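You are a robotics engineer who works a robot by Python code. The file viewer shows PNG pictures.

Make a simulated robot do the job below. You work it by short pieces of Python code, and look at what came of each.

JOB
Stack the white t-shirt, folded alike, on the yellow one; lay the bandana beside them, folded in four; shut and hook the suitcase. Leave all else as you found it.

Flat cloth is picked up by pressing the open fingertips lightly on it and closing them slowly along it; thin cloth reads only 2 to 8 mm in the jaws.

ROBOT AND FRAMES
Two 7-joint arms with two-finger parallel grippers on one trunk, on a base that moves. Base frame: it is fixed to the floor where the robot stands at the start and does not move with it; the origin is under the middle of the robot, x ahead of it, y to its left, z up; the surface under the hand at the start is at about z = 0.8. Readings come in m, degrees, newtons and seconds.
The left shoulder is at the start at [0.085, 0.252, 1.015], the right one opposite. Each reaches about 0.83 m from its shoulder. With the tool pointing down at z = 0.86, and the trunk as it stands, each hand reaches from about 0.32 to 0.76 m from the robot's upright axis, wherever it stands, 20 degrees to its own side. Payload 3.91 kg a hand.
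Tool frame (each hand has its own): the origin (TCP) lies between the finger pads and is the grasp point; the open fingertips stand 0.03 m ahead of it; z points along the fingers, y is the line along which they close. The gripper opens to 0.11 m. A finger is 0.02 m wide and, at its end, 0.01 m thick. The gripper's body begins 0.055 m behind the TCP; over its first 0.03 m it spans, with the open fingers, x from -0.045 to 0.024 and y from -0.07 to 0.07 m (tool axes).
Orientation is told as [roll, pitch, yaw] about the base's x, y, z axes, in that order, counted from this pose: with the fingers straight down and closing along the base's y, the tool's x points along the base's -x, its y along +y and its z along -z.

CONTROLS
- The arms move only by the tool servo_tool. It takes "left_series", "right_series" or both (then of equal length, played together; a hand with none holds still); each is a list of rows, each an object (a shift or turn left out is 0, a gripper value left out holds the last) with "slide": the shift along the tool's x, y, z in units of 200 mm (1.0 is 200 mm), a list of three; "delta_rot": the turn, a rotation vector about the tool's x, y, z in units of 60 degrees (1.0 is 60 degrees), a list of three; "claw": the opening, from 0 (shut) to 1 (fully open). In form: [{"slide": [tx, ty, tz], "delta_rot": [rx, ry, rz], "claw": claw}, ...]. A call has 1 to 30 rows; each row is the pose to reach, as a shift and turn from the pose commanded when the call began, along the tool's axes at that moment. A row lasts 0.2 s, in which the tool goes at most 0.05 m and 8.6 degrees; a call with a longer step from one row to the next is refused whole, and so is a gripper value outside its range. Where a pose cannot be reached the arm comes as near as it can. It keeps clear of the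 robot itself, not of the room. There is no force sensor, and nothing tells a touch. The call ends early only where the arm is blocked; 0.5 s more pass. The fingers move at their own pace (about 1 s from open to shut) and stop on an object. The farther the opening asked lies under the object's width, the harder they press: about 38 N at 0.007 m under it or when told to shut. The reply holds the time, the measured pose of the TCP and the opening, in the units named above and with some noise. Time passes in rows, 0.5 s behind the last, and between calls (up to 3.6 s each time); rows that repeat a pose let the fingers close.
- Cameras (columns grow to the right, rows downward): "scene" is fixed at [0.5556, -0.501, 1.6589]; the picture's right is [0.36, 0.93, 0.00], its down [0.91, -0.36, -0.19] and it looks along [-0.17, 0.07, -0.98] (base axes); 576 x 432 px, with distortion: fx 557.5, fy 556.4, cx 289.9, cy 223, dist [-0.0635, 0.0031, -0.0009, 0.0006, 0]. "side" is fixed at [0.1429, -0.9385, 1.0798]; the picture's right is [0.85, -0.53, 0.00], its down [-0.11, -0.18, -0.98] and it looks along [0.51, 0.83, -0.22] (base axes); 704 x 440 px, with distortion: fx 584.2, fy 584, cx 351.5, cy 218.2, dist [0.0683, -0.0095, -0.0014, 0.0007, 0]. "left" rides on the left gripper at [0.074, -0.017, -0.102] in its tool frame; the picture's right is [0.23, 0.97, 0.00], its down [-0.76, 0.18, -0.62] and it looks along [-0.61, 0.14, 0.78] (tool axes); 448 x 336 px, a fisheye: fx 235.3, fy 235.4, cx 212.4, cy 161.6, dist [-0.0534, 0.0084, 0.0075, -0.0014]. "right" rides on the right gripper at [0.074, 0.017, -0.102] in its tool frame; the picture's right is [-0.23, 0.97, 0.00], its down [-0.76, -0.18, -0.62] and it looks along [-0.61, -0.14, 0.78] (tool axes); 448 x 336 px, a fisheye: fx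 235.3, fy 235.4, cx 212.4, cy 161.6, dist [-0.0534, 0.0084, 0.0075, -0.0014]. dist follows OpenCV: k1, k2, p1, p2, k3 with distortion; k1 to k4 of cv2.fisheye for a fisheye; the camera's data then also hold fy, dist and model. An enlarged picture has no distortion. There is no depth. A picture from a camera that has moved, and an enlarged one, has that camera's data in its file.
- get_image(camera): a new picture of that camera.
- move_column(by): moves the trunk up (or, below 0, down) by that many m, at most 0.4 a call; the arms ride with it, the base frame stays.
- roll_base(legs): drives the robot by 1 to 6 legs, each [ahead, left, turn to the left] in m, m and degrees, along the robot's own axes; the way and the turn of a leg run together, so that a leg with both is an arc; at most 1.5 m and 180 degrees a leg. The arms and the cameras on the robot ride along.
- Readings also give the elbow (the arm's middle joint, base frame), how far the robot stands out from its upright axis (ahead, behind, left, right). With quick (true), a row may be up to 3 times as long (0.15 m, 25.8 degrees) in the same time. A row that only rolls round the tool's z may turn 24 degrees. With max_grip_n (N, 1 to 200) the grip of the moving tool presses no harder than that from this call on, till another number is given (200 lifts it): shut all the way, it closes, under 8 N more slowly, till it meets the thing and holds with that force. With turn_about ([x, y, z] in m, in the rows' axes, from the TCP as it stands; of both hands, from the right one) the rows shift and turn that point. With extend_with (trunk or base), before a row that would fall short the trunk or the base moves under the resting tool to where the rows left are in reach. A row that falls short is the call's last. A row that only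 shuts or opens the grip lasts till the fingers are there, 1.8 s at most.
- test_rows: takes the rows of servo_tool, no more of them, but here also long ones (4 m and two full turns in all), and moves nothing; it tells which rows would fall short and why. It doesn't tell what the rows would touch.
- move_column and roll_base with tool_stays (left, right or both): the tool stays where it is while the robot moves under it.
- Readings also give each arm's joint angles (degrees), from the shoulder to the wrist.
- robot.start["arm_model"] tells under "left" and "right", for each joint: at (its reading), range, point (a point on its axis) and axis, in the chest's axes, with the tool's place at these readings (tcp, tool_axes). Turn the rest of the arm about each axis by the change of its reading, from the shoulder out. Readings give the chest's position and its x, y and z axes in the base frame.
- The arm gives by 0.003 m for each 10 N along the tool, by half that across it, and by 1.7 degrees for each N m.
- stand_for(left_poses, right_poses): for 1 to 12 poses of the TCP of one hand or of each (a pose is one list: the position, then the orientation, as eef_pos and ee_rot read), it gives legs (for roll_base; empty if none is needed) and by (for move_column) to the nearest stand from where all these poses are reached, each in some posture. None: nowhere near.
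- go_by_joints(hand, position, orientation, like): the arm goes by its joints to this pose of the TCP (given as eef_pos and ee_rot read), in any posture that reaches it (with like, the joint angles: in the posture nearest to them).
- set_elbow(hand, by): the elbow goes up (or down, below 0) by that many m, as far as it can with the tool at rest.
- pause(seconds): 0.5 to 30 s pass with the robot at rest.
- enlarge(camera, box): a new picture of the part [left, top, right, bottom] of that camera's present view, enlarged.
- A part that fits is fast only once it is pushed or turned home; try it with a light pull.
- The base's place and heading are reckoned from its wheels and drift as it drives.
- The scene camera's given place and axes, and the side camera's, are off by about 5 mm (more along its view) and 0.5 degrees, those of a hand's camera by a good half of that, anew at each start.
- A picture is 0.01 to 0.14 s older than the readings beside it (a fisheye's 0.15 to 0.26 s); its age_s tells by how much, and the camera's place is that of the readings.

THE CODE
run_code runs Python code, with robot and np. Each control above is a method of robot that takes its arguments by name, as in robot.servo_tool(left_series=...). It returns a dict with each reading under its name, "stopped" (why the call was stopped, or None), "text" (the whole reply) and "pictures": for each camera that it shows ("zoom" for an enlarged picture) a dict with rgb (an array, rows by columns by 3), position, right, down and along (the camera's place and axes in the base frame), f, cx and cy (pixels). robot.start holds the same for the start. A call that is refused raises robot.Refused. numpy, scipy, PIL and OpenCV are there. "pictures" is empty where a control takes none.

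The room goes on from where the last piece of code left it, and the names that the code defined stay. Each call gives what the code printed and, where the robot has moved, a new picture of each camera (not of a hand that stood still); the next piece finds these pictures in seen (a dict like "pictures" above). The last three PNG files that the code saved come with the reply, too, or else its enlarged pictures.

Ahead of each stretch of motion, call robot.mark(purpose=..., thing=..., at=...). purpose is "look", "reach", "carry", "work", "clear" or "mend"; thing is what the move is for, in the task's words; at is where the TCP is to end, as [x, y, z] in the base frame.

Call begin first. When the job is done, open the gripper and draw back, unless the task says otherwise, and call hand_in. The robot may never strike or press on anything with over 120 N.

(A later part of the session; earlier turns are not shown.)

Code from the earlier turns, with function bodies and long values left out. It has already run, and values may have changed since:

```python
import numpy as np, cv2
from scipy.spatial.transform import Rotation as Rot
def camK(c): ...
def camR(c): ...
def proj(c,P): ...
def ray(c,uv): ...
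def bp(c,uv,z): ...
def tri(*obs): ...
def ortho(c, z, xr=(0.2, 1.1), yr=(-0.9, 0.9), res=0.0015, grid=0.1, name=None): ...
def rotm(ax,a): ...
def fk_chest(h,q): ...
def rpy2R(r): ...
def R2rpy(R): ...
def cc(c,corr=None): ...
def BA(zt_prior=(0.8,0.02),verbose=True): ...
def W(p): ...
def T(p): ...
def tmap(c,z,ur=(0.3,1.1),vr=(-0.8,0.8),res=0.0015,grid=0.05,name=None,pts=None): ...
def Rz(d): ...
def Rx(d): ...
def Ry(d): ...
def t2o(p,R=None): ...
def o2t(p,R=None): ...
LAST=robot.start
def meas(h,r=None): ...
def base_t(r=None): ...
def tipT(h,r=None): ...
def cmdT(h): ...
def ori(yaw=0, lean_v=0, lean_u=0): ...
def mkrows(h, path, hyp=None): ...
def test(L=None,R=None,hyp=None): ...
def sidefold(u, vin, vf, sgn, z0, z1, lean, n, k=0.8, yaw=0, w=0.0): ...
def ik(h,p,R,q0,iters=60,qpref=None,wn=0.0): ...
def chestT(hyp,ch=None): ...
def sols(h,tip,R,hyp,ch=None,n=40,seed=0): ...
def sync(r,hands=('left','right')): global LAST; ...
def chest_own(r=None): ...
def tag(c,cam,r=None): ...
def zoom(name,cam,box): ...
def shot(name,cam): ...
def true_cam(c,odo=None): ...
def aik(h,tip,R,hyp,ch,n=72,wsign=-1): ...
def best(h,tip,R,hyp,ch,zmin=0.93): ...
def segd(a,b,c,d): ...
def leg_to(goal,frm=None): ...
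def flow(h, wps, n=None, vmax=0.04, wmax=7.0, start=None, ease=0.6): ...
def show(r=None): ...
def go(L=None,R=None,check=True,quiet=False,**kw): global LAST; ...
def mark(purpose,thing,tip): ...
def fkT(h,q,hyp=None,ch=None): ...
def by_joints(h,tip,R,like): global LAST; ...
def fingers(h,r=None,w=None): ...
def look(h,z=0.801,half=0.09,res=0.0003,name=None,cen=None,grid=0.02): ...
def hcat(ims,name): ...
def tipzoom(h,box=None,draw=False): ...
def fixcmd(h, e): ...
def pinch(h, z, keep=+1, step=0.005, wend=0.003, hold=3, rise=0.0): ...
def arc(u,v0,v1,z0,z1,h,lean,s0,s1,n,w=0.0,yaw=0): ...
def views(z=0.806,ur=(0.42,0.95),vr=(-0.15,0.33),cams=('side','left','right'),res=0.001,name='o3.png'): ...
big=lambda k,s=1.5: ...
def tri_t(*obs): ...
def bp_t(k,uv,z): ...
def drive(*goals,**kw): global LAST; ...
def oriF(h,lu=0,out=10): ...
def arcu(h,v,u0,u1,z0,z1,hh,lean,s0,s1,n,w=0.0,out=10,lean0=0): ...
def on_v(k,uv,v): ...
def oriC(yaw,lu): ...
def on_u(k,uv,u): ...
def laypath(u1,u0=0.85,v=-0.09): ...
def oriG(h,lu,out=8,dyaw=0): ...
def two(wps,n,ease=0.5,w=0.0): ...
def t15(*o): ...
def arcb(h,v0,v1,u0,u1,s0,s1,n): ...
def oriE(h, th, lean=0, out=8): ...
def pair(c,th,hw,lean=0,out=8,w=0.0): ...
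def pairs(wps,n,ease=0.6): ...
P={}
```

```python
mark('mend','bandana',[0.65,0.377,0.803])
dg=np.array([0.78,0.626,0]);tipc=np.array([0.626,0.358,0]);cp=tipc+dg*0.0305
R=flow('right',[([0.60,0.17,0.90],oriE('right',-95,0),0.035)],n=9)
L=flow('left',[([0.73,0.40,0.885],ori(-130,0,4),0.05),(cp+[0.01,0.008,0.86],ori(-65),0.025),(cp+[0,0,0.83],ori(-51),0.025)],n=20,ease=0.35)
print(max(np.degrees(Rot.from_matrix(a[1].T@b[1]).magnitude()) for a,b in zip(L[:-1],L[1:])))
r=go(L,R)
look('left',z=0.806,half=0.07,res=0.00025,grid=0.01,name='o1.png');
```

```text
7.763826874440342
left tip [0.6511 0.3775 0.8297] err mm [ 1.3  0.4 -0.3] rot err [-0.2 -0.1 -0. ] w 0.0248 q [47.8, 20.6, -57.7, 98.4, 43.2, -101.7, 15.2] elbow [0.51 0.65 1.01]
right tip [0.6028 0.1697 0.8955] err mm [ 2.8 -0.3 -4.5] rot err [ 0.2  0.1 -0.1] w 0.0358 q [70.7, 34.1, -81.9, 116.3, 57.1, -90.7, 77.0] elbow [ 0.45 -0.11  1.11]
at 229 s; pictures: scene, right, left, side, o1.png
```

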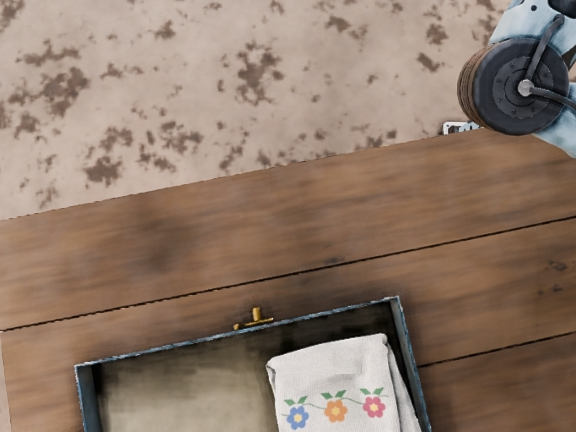

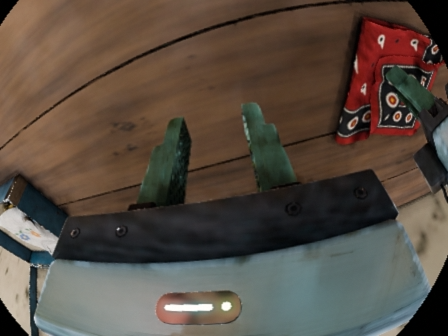

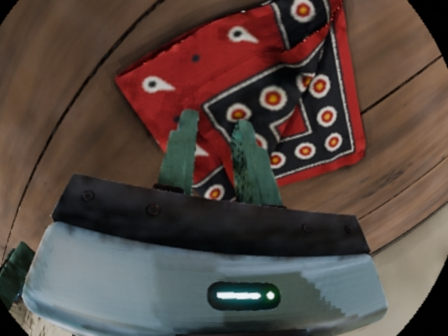

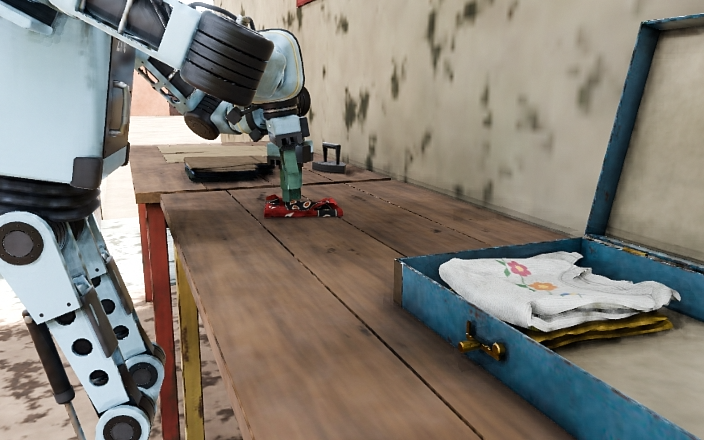

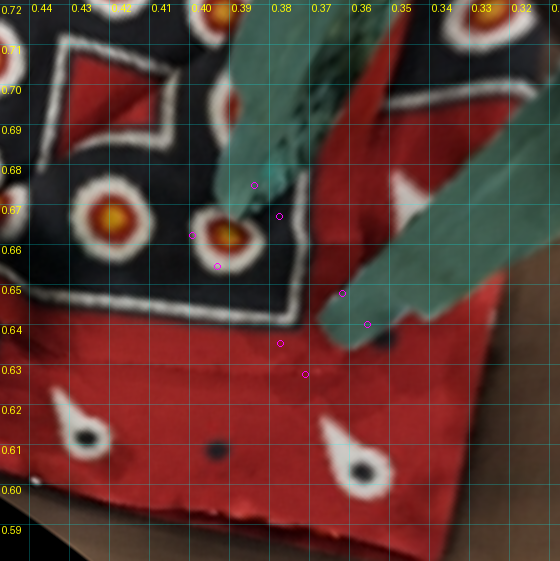

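```python
cp=cp+[0,0.003,0]
L=flow('left',[(cp+[0,0,0.803],ori(-51),0.025)],n=4,ease=1)
r=go(L,quiet=True);print('press mm',(tipT('left')[0]-cmdT('left')[0])*1000)
r=go(pinch('left',0.803,keep=1,wend=0.0015,hold=2));a=tipzoom('left')
p0=cmdT('left')[0].copy();p1=np.array([0.743,0.452,0.811])
def arcd(s0,s1,n):
    return [((p0+p1)/2-(p1-p0)/2*np.cos(np.pi*s)+[0,0,0.04*np.sin(np.pi*s)],Rot.from_rotvec(np.radians(12)*(3*s*s-2*s**3)*np.cross([0,0,1],dg)).as_matrix()@ori(-51),0.0) for s in np.linspace(s0,s1,n+1)[1:]]
if r['left_width']>0.0005: r=go(arcd(0,0.5,5))
hcat([a,tipzoom('left',[80,0,380,220])],'o1.png');zoom('b','right',[330,0,448,160]);big('b',1.3).save('o2.png')
```

```text
press mm [ 1.1873 -0.0772  0.9001]
left tip [0.6573 0.3868 0.8029] err mm [-1.  -0.3 -0.1] rot err [-0.   0.2 -0.1] w 0.0 q [46.7, 21.5, -58.1, 94.6, 42.3, -97.5, 12.2] elbow [0.5  0.65 1.  ]
right tip [0.6028 0.1697 0.8953] err mm [ 2.8 -0.3 -4.7] rot err [ 0.2  0.1 -0.1] w 0.0358 q [70.7, 34.1, -81.9, 116.3, 57.1, -90.6, 76.9] elbow [ 0.45 -0.11  1.11]
at 233 s; pictures: scene, left, side, o1.png, o2.png
```

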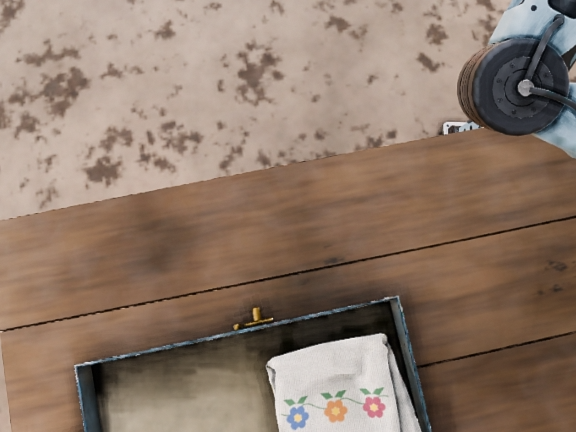

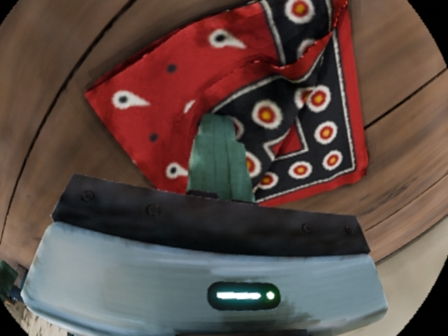

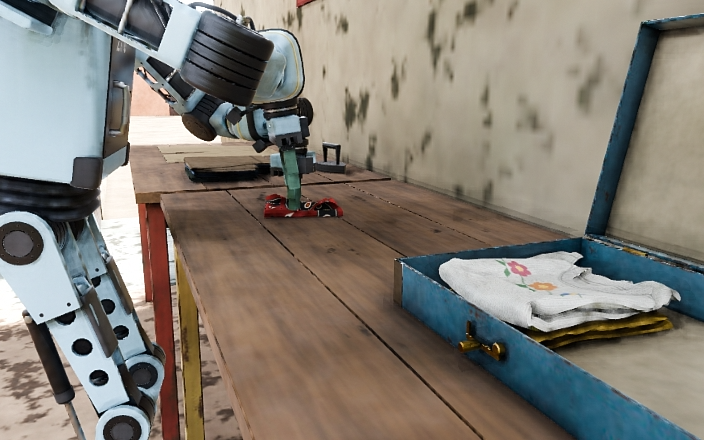

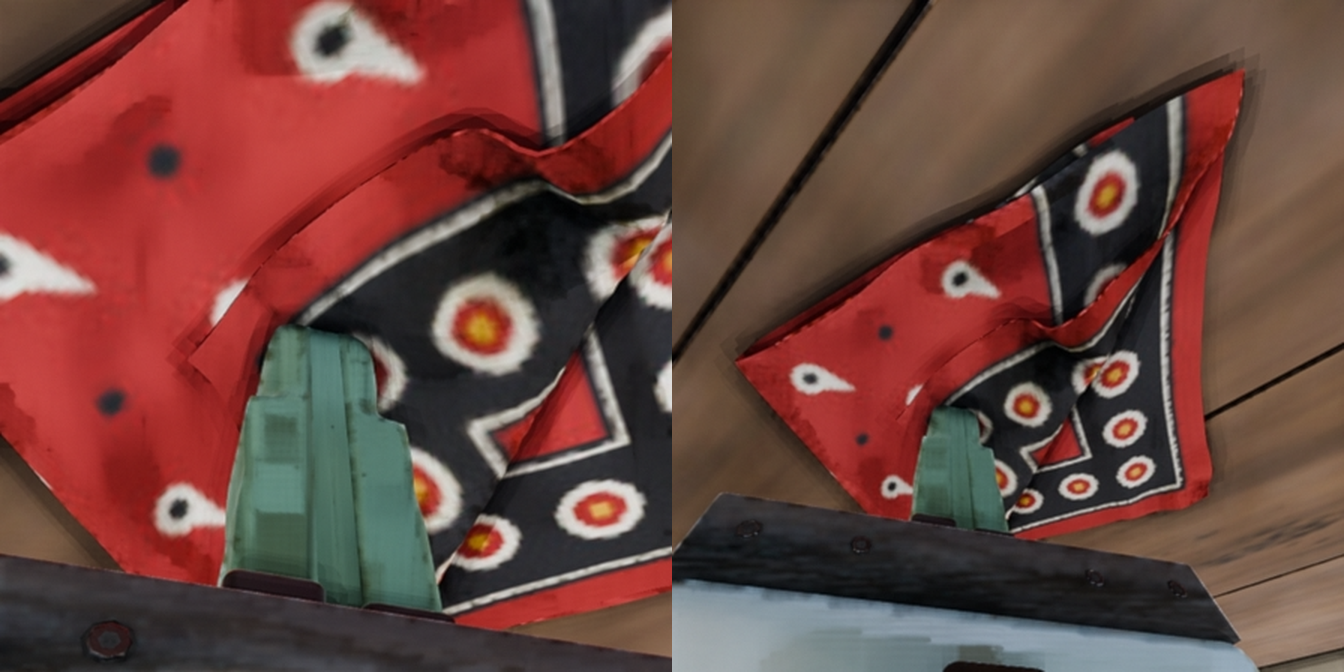

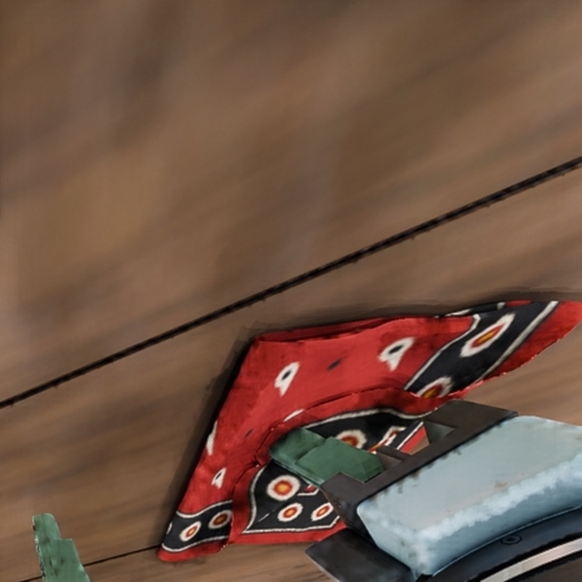

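```python
L=flow('left',[(cp+dg*0.005+[0,0,0.813],ori(-51),0.0)],n=2,ease=0)
L+=[(cp+dg*0.001+[0,0,0.816],ori(-51),0.028)]*2
L+=flow('left',[(cp+dg*0.001+[0,0,0.8003],ori(-51),0.028)],n=3,ease=1,start=L[-1])
r=go(L,quiet=True);print('press mm',(tipT('left')[0]-cmdT('left')[0])*1000);a0=tipzoom('left')
r=go(pinch('left',0.8003,keep=1,wend=0.0015,hold=2,step=0.004));a=tipzoom('left')
p0=cmdT('left')[0].copy();p0[2]=0.804
if r['left_width']>0.0005: r=go(arcd(0,0.5,5))
hcat([a0,a],'o1.png');zoom('b','right',[330,0,448,160]);hcat([tipzoom('left',[80,0,380,220]),big('b',1.3)],'o2.png')
```

```text
press mm [0.0932 0.7388 2.4002]
left tip [0.6603 0.3875 0.8024] err mm [-0.  -1.1  2.1] rot err [ 0.  -0.2 -0.3] w 0.0019 q [47.4, 21.9, -59.2, 94.3, 42.7, -96.6, 12.4] elbow [0.5  0.65 1.01]
right tip [0.6025 0.1697 0.8954] err mm [ 2.5 -0.3 -4.6] rot err [ 0.3  0.1 -0.1] w 0.0358 q [70.6, 34.1, -81.9, 116.2, 57.1, -90.6, 76.9] elbow [ 0.45 -0.11  1.11]
left tip [0.7024 0.4192 0.8486] err mm [ 0.8 -1.1  1.1] rot err [-0.1  0.1 -0.1] w 0.0019 q [52.3, 24.6, -52.0, 89.8, 53.4, -99.7, 4.4] elbow [0.53 0.67 1.03]
right tip [0.6027 0.1697 0.8954] err mm [ 2.7 -0.3 -4.6] rot err [ 0.2  0.1 -0.1] w 0.0358 q [70.7, 34.1, -81.9, 116.3, 57.1, -90.7, 76.9] elbow [ 0.45 -0.11  1.12]
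at 238 s; pictures: scene, left, side, o1.png, o2.png
```

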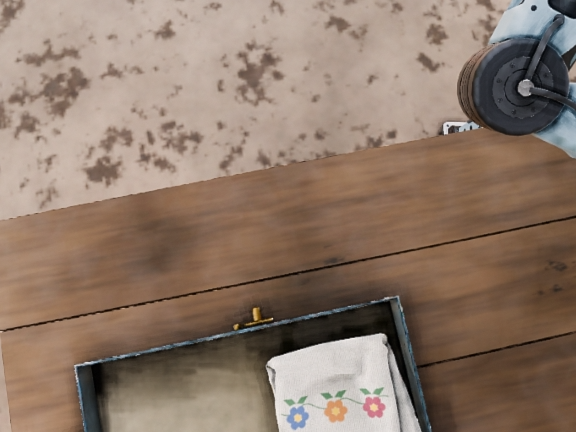

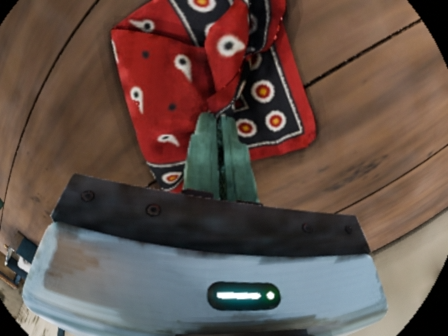

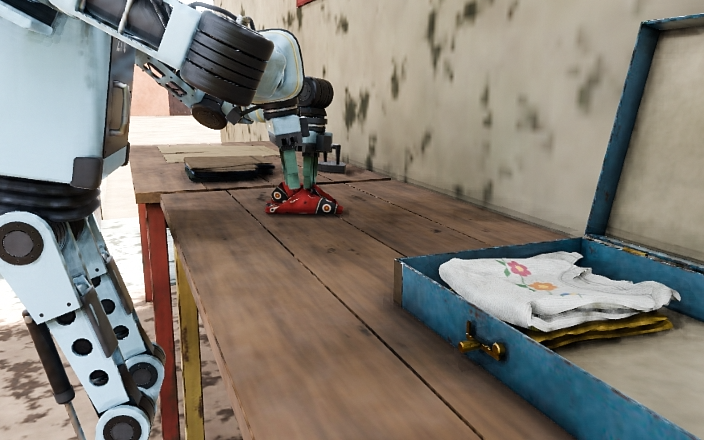

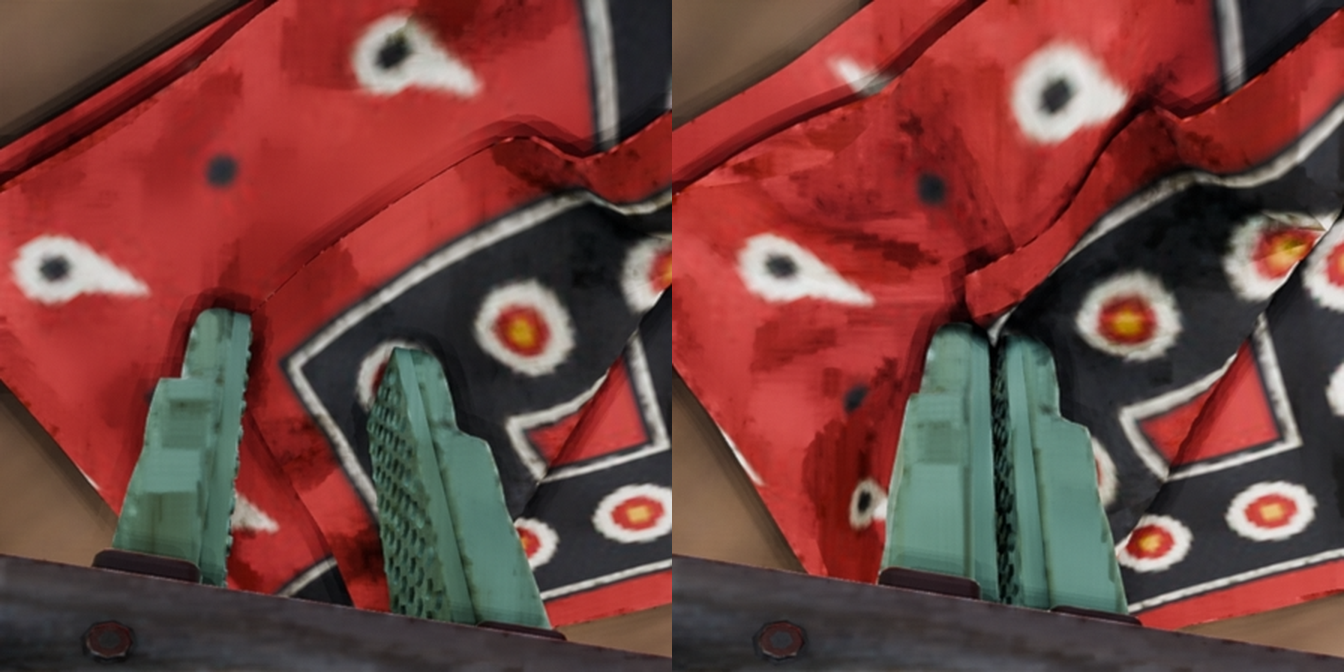

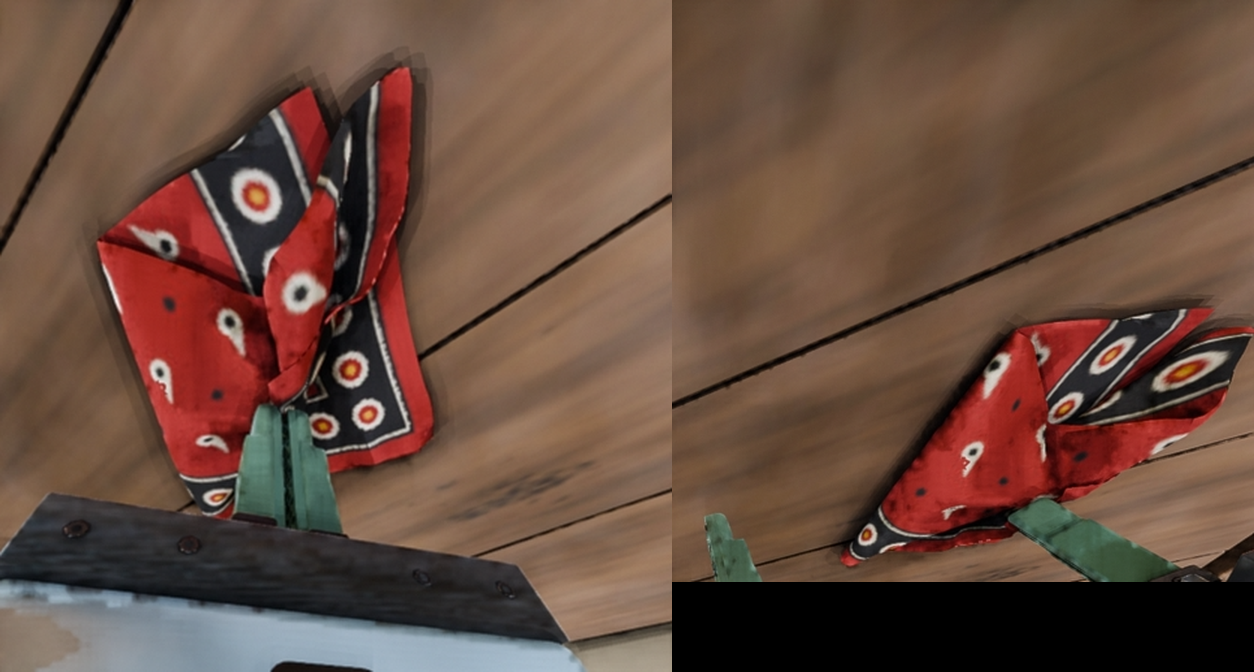

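```python
back=arcd(0,0.5,5)[::-1][1:]+[(p0.copy(),ori(-51),0.0)]
r=go(back,quiet=True)
views(z=0.807,ur=(0.55,0.85),vr=(0.24,0.54),cams=('left','right'),res=0.0005)
zoom('b','right',[330,0,448,160]);hcat([tipzoom('left',[60,0,400,220]),big('b',1.3)],'o2.png')
```

```text
at 240 s; pictures: scene, left, side, o3.png, o2.png
```

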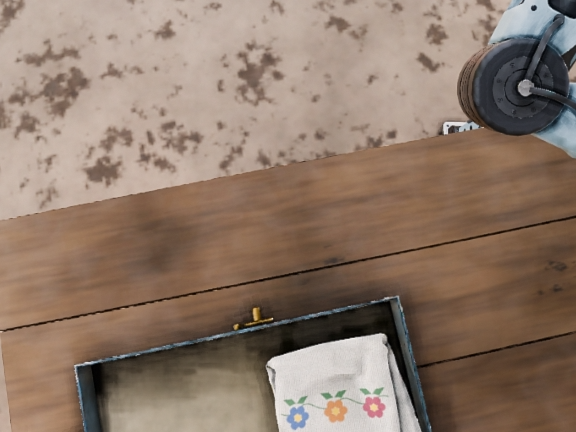

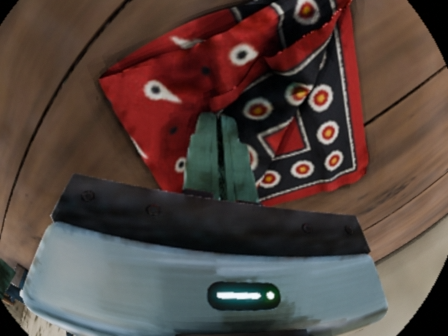

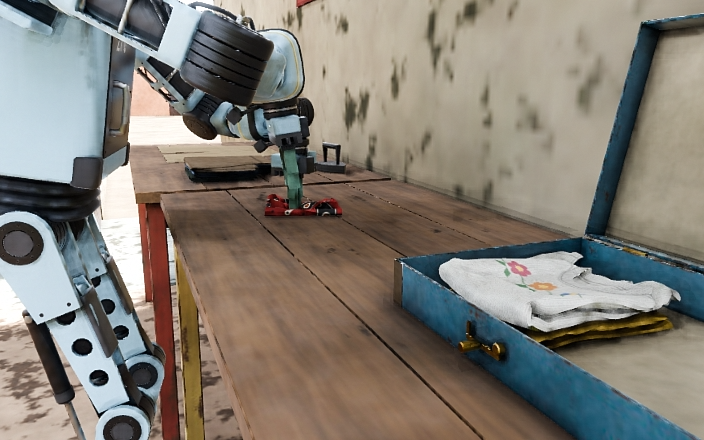

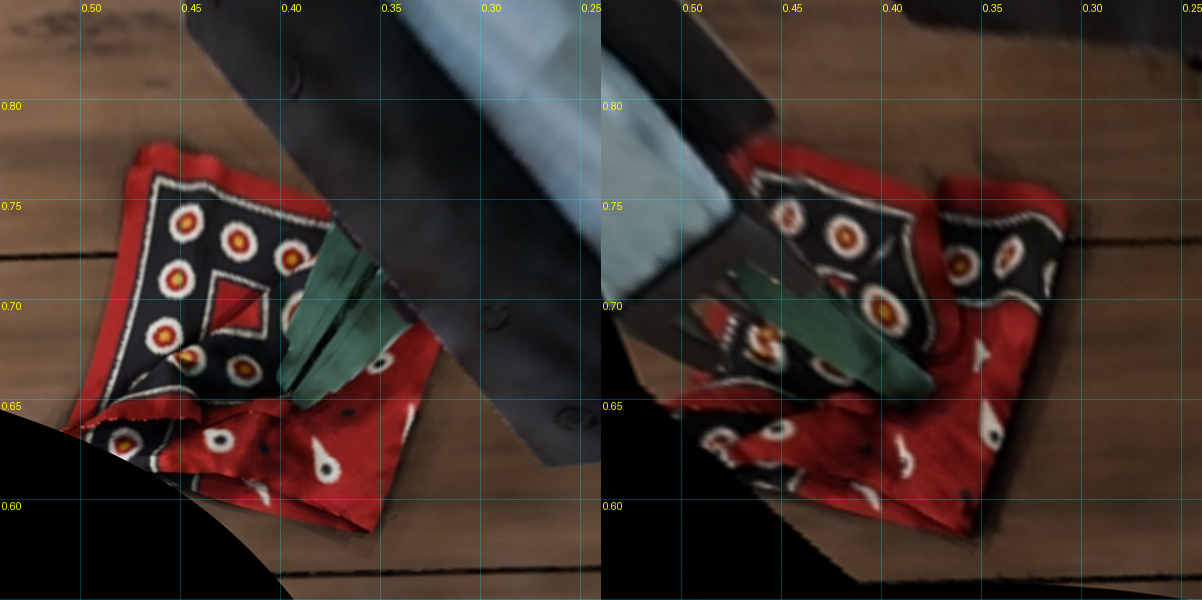

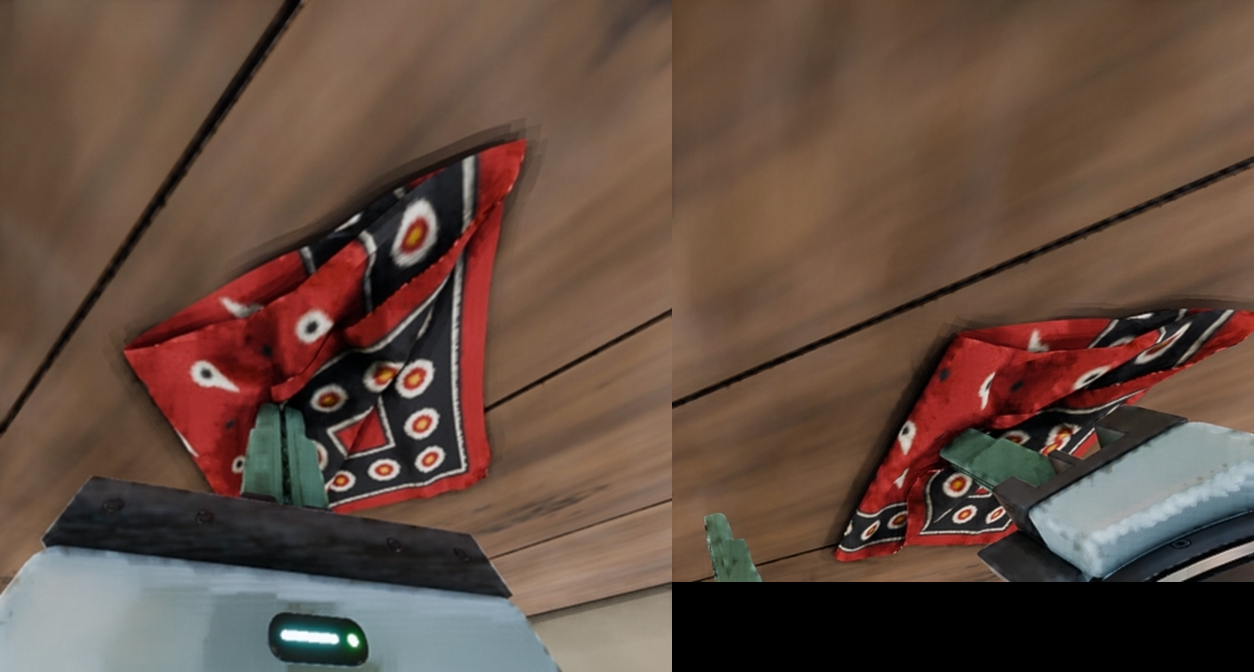

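```python
p=cmdT('left')[0].copy();p[2]=0.801;L=[(p.copy(),ori(-51),0.0)]
for w in np.linspace(0,0.032,7)[1:]:
    L.append((p-dg*max(w-0.002,0)/2,ori(-51),float(w)))
L+=[L[-1]]
L+=flow('left',[(L[-1][0]+[0,0,0.03],ori(-51),0.032),([0.70,0.36,0.885],ori(-110,0,3),0.035),([0.74,0.33,0.87],oriE('left',-100,0),0.035)],n=22,start=L[-1],ease=0.3)
print(max(np.degrees(Rot.from_matrix(a[1].T@b[1]).magnitude()) for a,b in zip(L[:-1],L[1:])),len(L))
r=go(L)
views(z=0.807,ur=(0.55,0.85),vr=(0.24,0.54),cams=('left','right'),res=0.0005)
zoom('c','side',[255,175,365,240]);big('c',1).save('o1.png')
zoom('b','right',[330,0,448,160]);hcat([tipzoom('left',[40,0,340,220]),big('b',1.3)],'o2.png')
for k,uv in(('right0',[121,40]),('right0',[390,49])): print(bp_t(k,uv,0.0))
```

```text
7.5409198000944855 30
left tip [0.7419 0.3301 0.8697] err mm [ 1.9  0.1 -0.3] rot err [ 0.1  0.2 -0.5] w 0.0349 q [73.2, 9.9, -73.4, 64.2, 67.7, -93.9, -131.7] elbow [0.59 0.57 1.11]
right tip [0.6028 0.1697 0.8953] err mm [ 2.8 -0.3 -4.7] rot err [ 0.2  0.1 -0.1] w 0.0358 q [70.7, 34.1, -81.9, 116.3, 57.1, -90.6, 76.9] elbow [ 0.45 -0.11  1.12]
[ 0.4321 -0.7755  0.    ]
[0.4303 0.6704 0.    ]
at 246 s; pictures: scene, left, side, o3.png, o1.png, o2.png
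```

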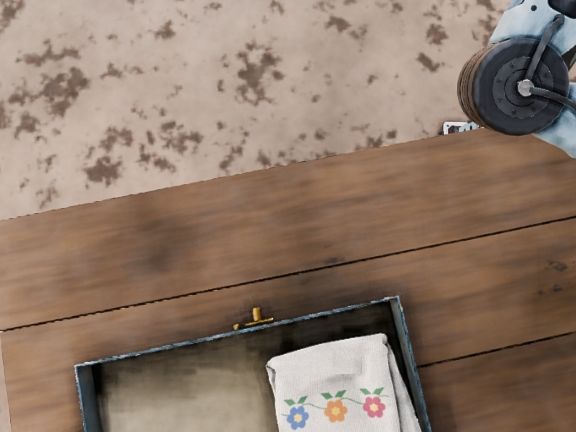

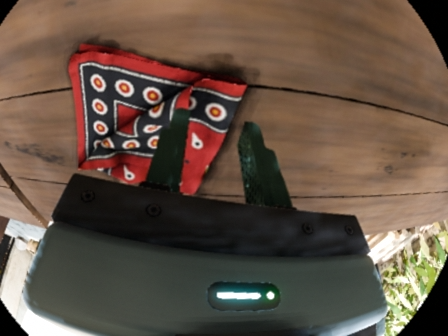

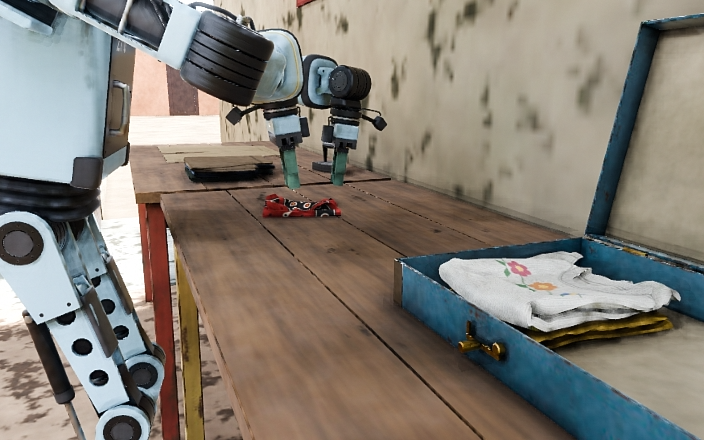

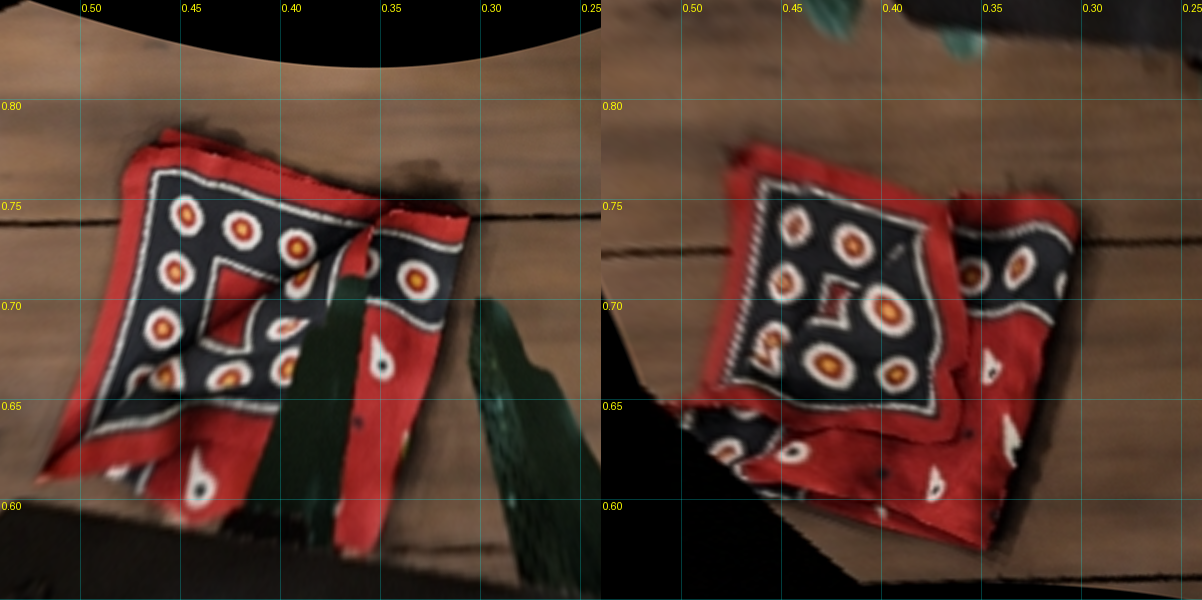

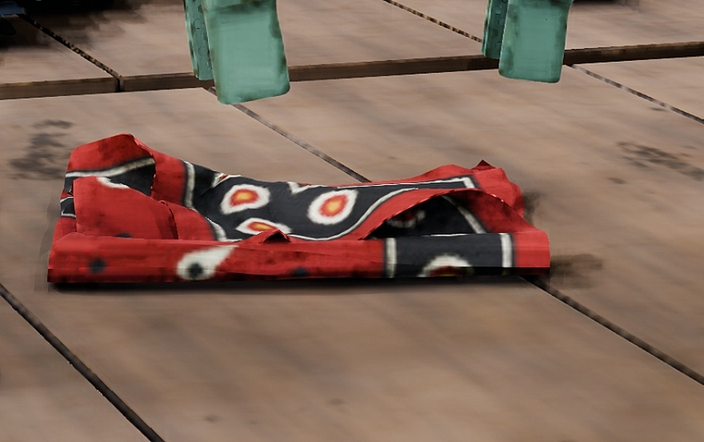

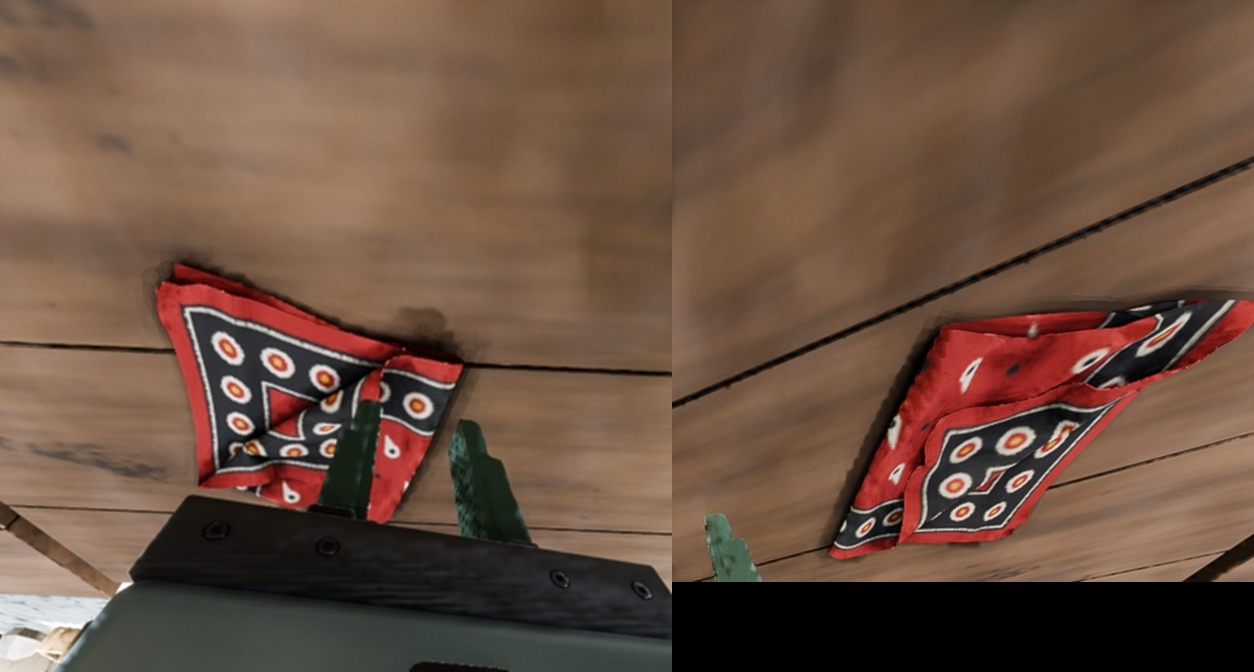

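```python
print(base_t(), tipT('left'), tipT('right'))
```

```text
[ 0.2414  0.3282 -7.9   ] (array([0.7419, 0.3301, 0.8697]), array([[ 0.9732, -0.1825, -0.1399],
       [-0.1804, -0.9832,  0.0277],
       [-0.1426, -0.0017, -0.9898]])) (array([0.6028, 0.1697, 0.8953]), array([[-0.9866,  0.0884,  0.1372],
       [ 0.0881,  0.9961, -0.0087],
       [-0.1374,  0.0035, -0.9905]]))
at 246 s; pictures: none, as the robot has not moved
```

```python
views(z=0.808,ur=(0.52,0.86),vr=(0.24,0.58),cams=('side','left','right'),res=0.0006)
hcat([shot('s','scene')['rgb'],shot('sd','side')['rgb']],'o1.png')
shot('l','left');shot('r','right');hcat([big('l',1.6),big('r',1.6)],'o2.png')
print(LAST['text'])
```

```text
time: 246.4
left_eef_pos: [0.7936, 0.1878, 0.8994]
left_ee_rot: [-0.1, -8.2, 159.0]
left_width: 0.0349
left_joint angles: [73.2, 9.9, -73.4, 64.2, 67.7, -93.9, -131.7]
left_elbow: [0.6857, 0.454, 1.1118]
right_eef_pos: [0.6196, 0.058, 0.925]
right_ee_rot: [0.2, -7.9, -15.6]
right_width: 0.0358
right_joint angles: [70.7, 34.1, -81.9, 116.3, 57.1, -90.6, 76.9]
right_elbow: [0.4219, -0.1928, 1.1157]
left joints allow a turn about the tool's z of: [40.0, -330.0]
trunk travel left (down, up): [-0.504, 0.01]
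robot x, y, heading: [0.2972, 0.2787, -18.4]
stands out: [0.617, 0.28, 0.358, 0.479]
chest position: [0.2904, 0.2877, 1.2529]
chest axes: [[0.9362, -0.3091, -0.1677], [0.3135, 0.9496, 0.0], [0.1592, -0.0526, 0.9858]]
at 246 s; pictures: o3.png, o1.png, o2.png
```

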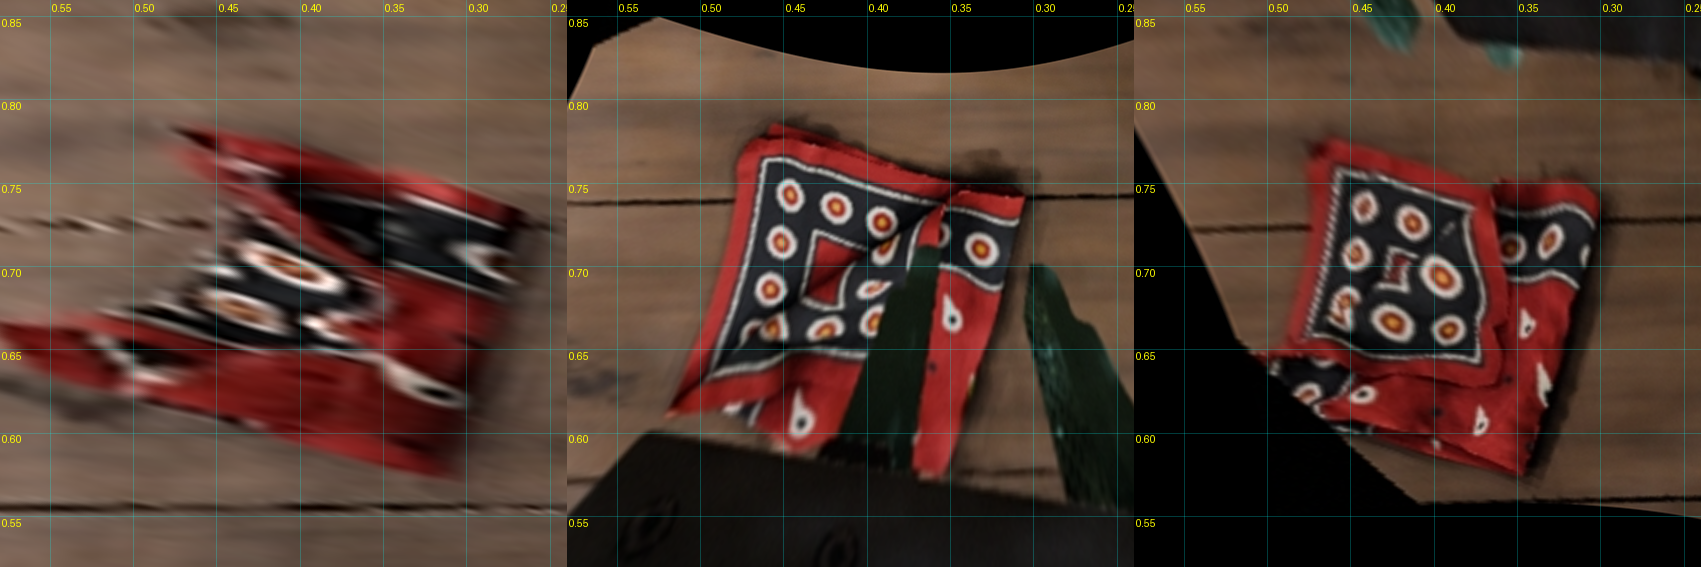

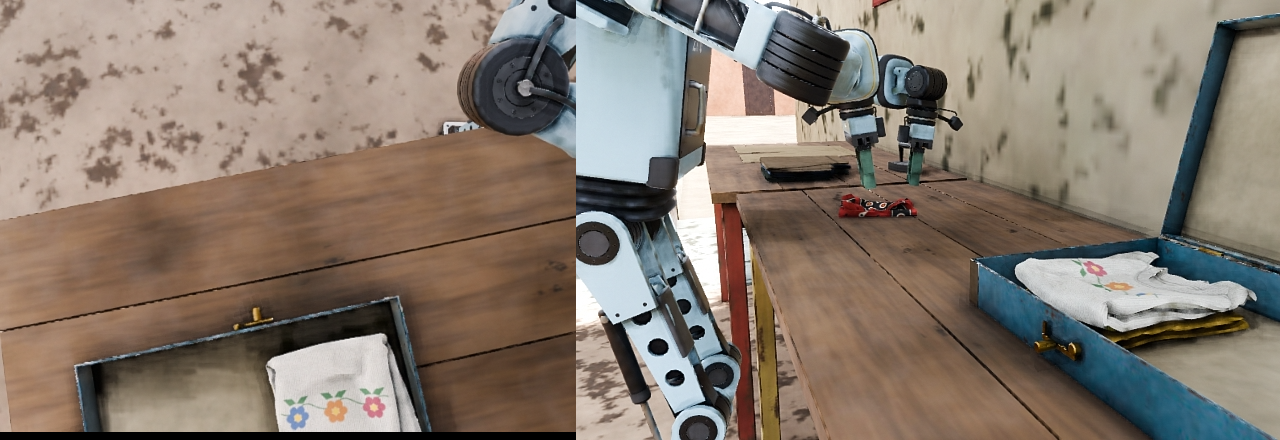

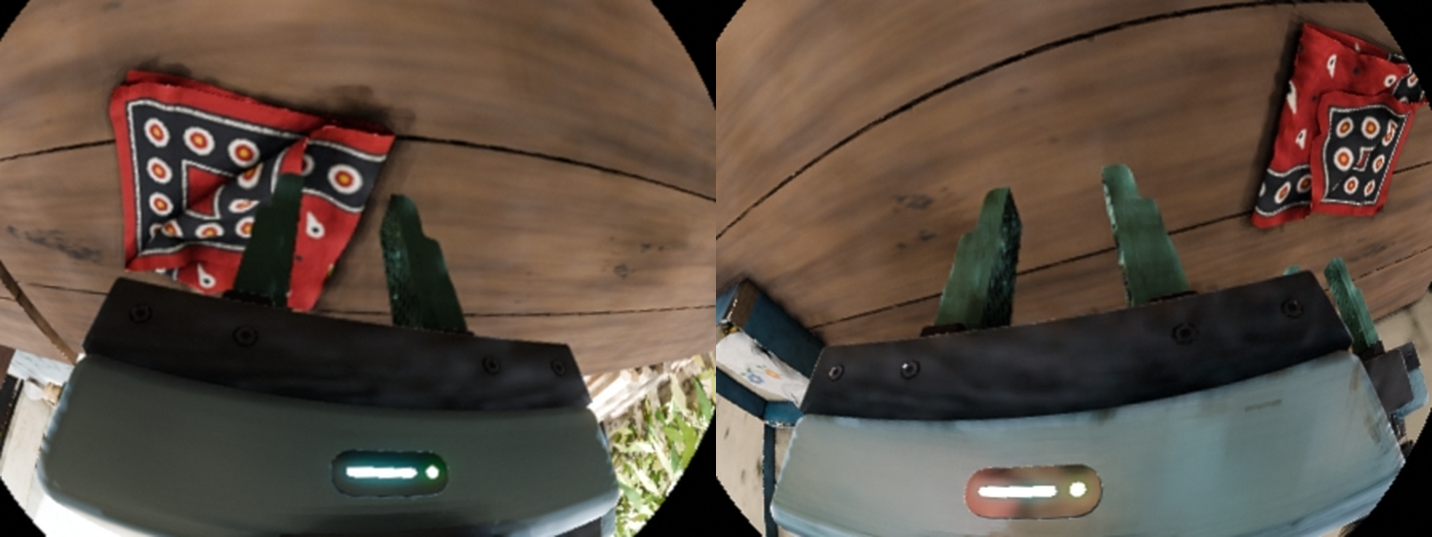

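```python
N0=np.array([0.575,0.348,0]);N1=np.array([0.745,0.305,0]);dd=(N1-N0)/np.linalg.norm(N1-N0);nn=np.array([-dd[1],dd[0],0])
TH=-104
RL=oriE('left',TH,3);RR=oriE('right',TH,3)
pL=N1-0.020*dd+0.009*nn;pR=N0+0.020*dd+0.011*nn
print(pL,pR,RL[:,1],RR[:,1])
zh=0.828
L=flow('left',[(pL+[0,0,zh],RL,0.035)],n=8)
R=flow('right',[(pR+[0,-0.03,0.86],RR,0.036),(pR+[0,0,zh],RR,0.036)],n=8)
print(test(L,R))
print(test(L+[(pL+[0,0,0.8],RL,0.035)],R+[(pR+[0,0,0.8],RR,0.036)]))
mark('reach','bandana',pL+[0,0,0.801])
r=go(L,R)
hcat([look('left',z=0.808,half=0.08),look('right',z=0.808,half=0.08)],'o3.png')
hcat([tipzoom('left'),tipzoom('right')],'o2.png')
```

```text
[0.7278 0.3186 0.    ] [0.5971 0.3538 0.    ] [-0.2487 -0.9672 -0.0518] [0.2345 0.9707 0.0518]
every row is in reach
every row is in reach
left tip [0.7283 0.3186 0.8276] err mm [ 0.5 -0.  -0.4] rot err [ 0.3  0.  -0. ] w 0.0349 q [70.9, 5.8, -77.2, 59.3, 64.2, -91.2, -134.7] elbow [0.58 0.55 1.1 ]
right tip [0.5982 0.3546 0.8286] err mm [1.1 0.8 0.6] rot err [-0.1  0.  -0.2] w 0.0358 q [63.5, 4.1, -87.4, 92.9, 45.9, -88.9, 93.6] elbow [0.49 0.05 1.06]
at 248 s; pictures: scene, right, left, side, o3.png, o2.png
```

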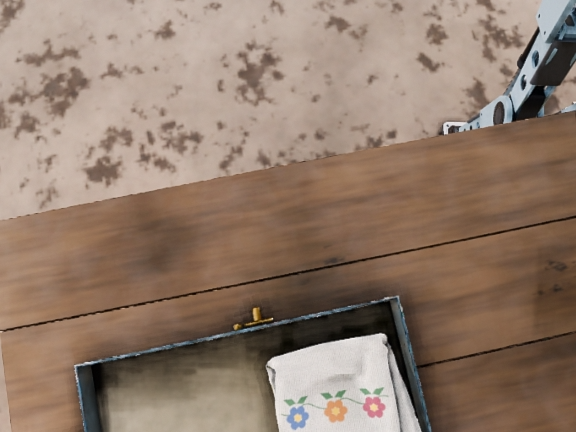

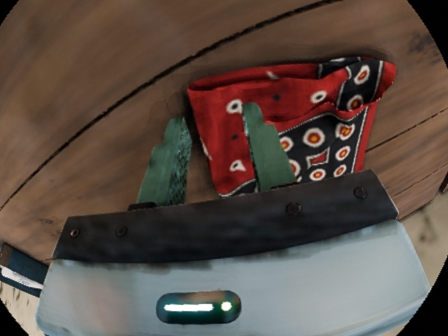

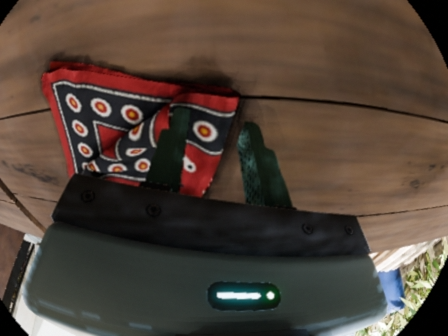

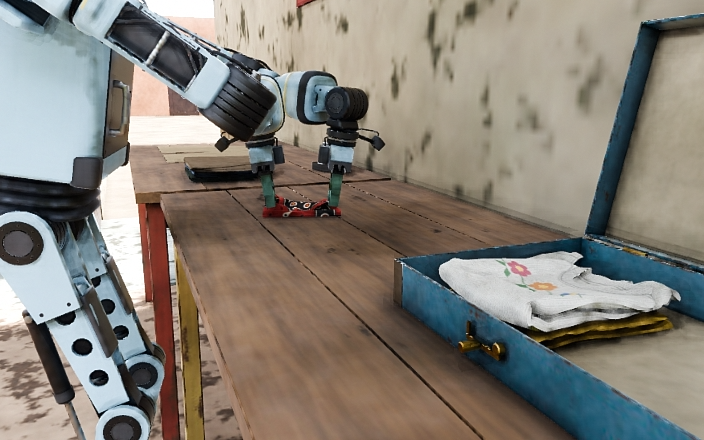

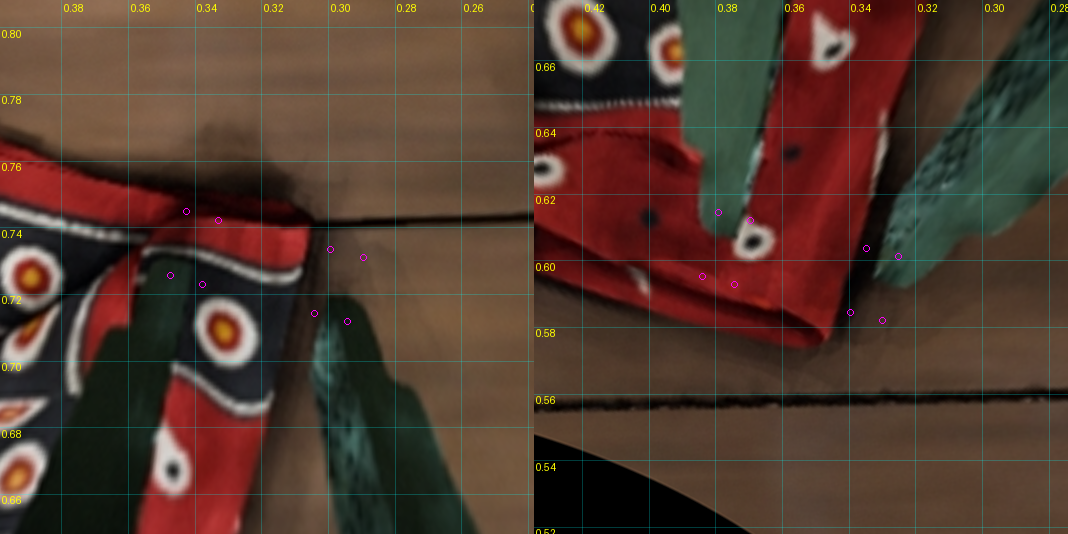

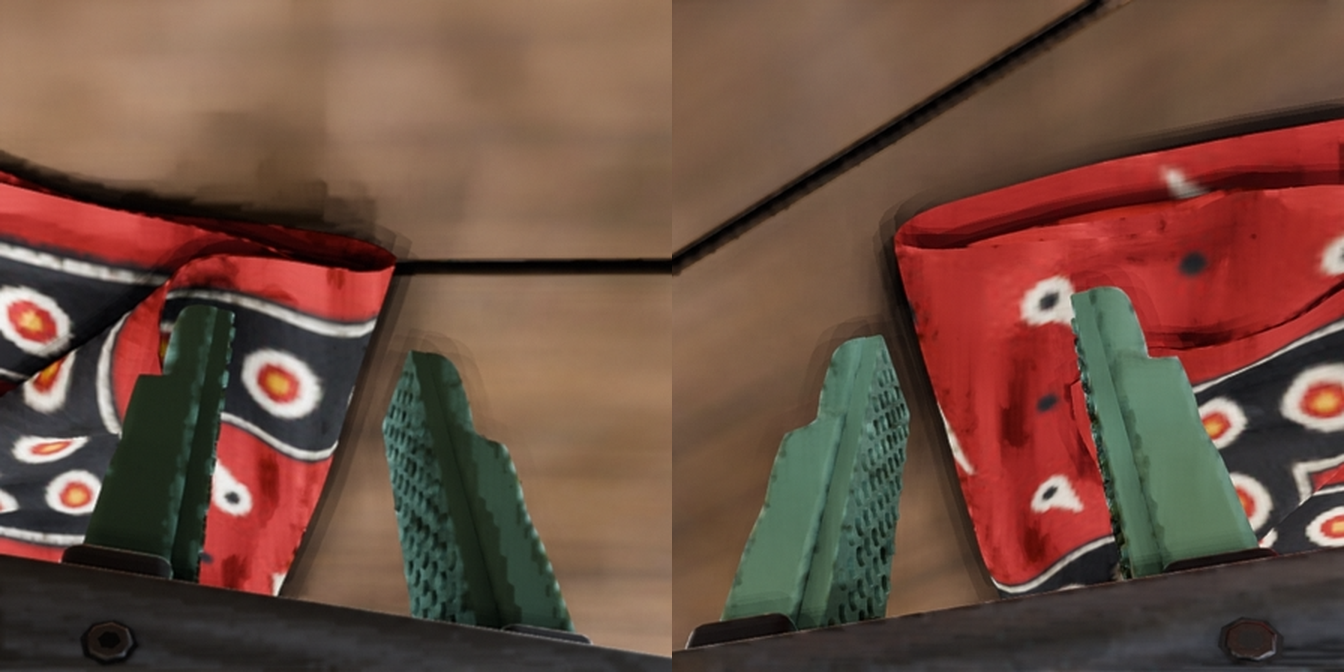

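```python
pL2=pL-0.003*dd;pR2=pR.copy()
mark('reach','bandana',pL2+[0,0,0.801])
L=flow('left',[(pL2+[0,0,0.801],RL,0.035)],n=4)
R=flow('right',[(pR2+[0,0,0.8008],RR,0.036)],n=4)
r=go(L,R)
im0=[tipzoom('left'),tipzoom('right')];hcat(im0,'o1.png')
```

```text
left tip [0.7261 0.3199 0.8023] err mm [1.2 0.6 1.3] rot err [ 0.4 -0.1 -0.1] w 0.0349 q [69.0, 4.6, -77.9, 56.0, 63.0, -88.4, -136.2] elbow [0.57 0.54 1.09]
right tip [0.5996 0.3549 0.8025] err mm [2.5 1.1 1.7] rot err [ 0.2 -0.1 -0.2] w 0.0358 q [61.5, 3.8, -88.5, 89.7, 43.8, -85.9, 92.5] elbow [0.48 0.05 1.05]
at 249 s; pictures: scene, right, left, side, o1.png
```

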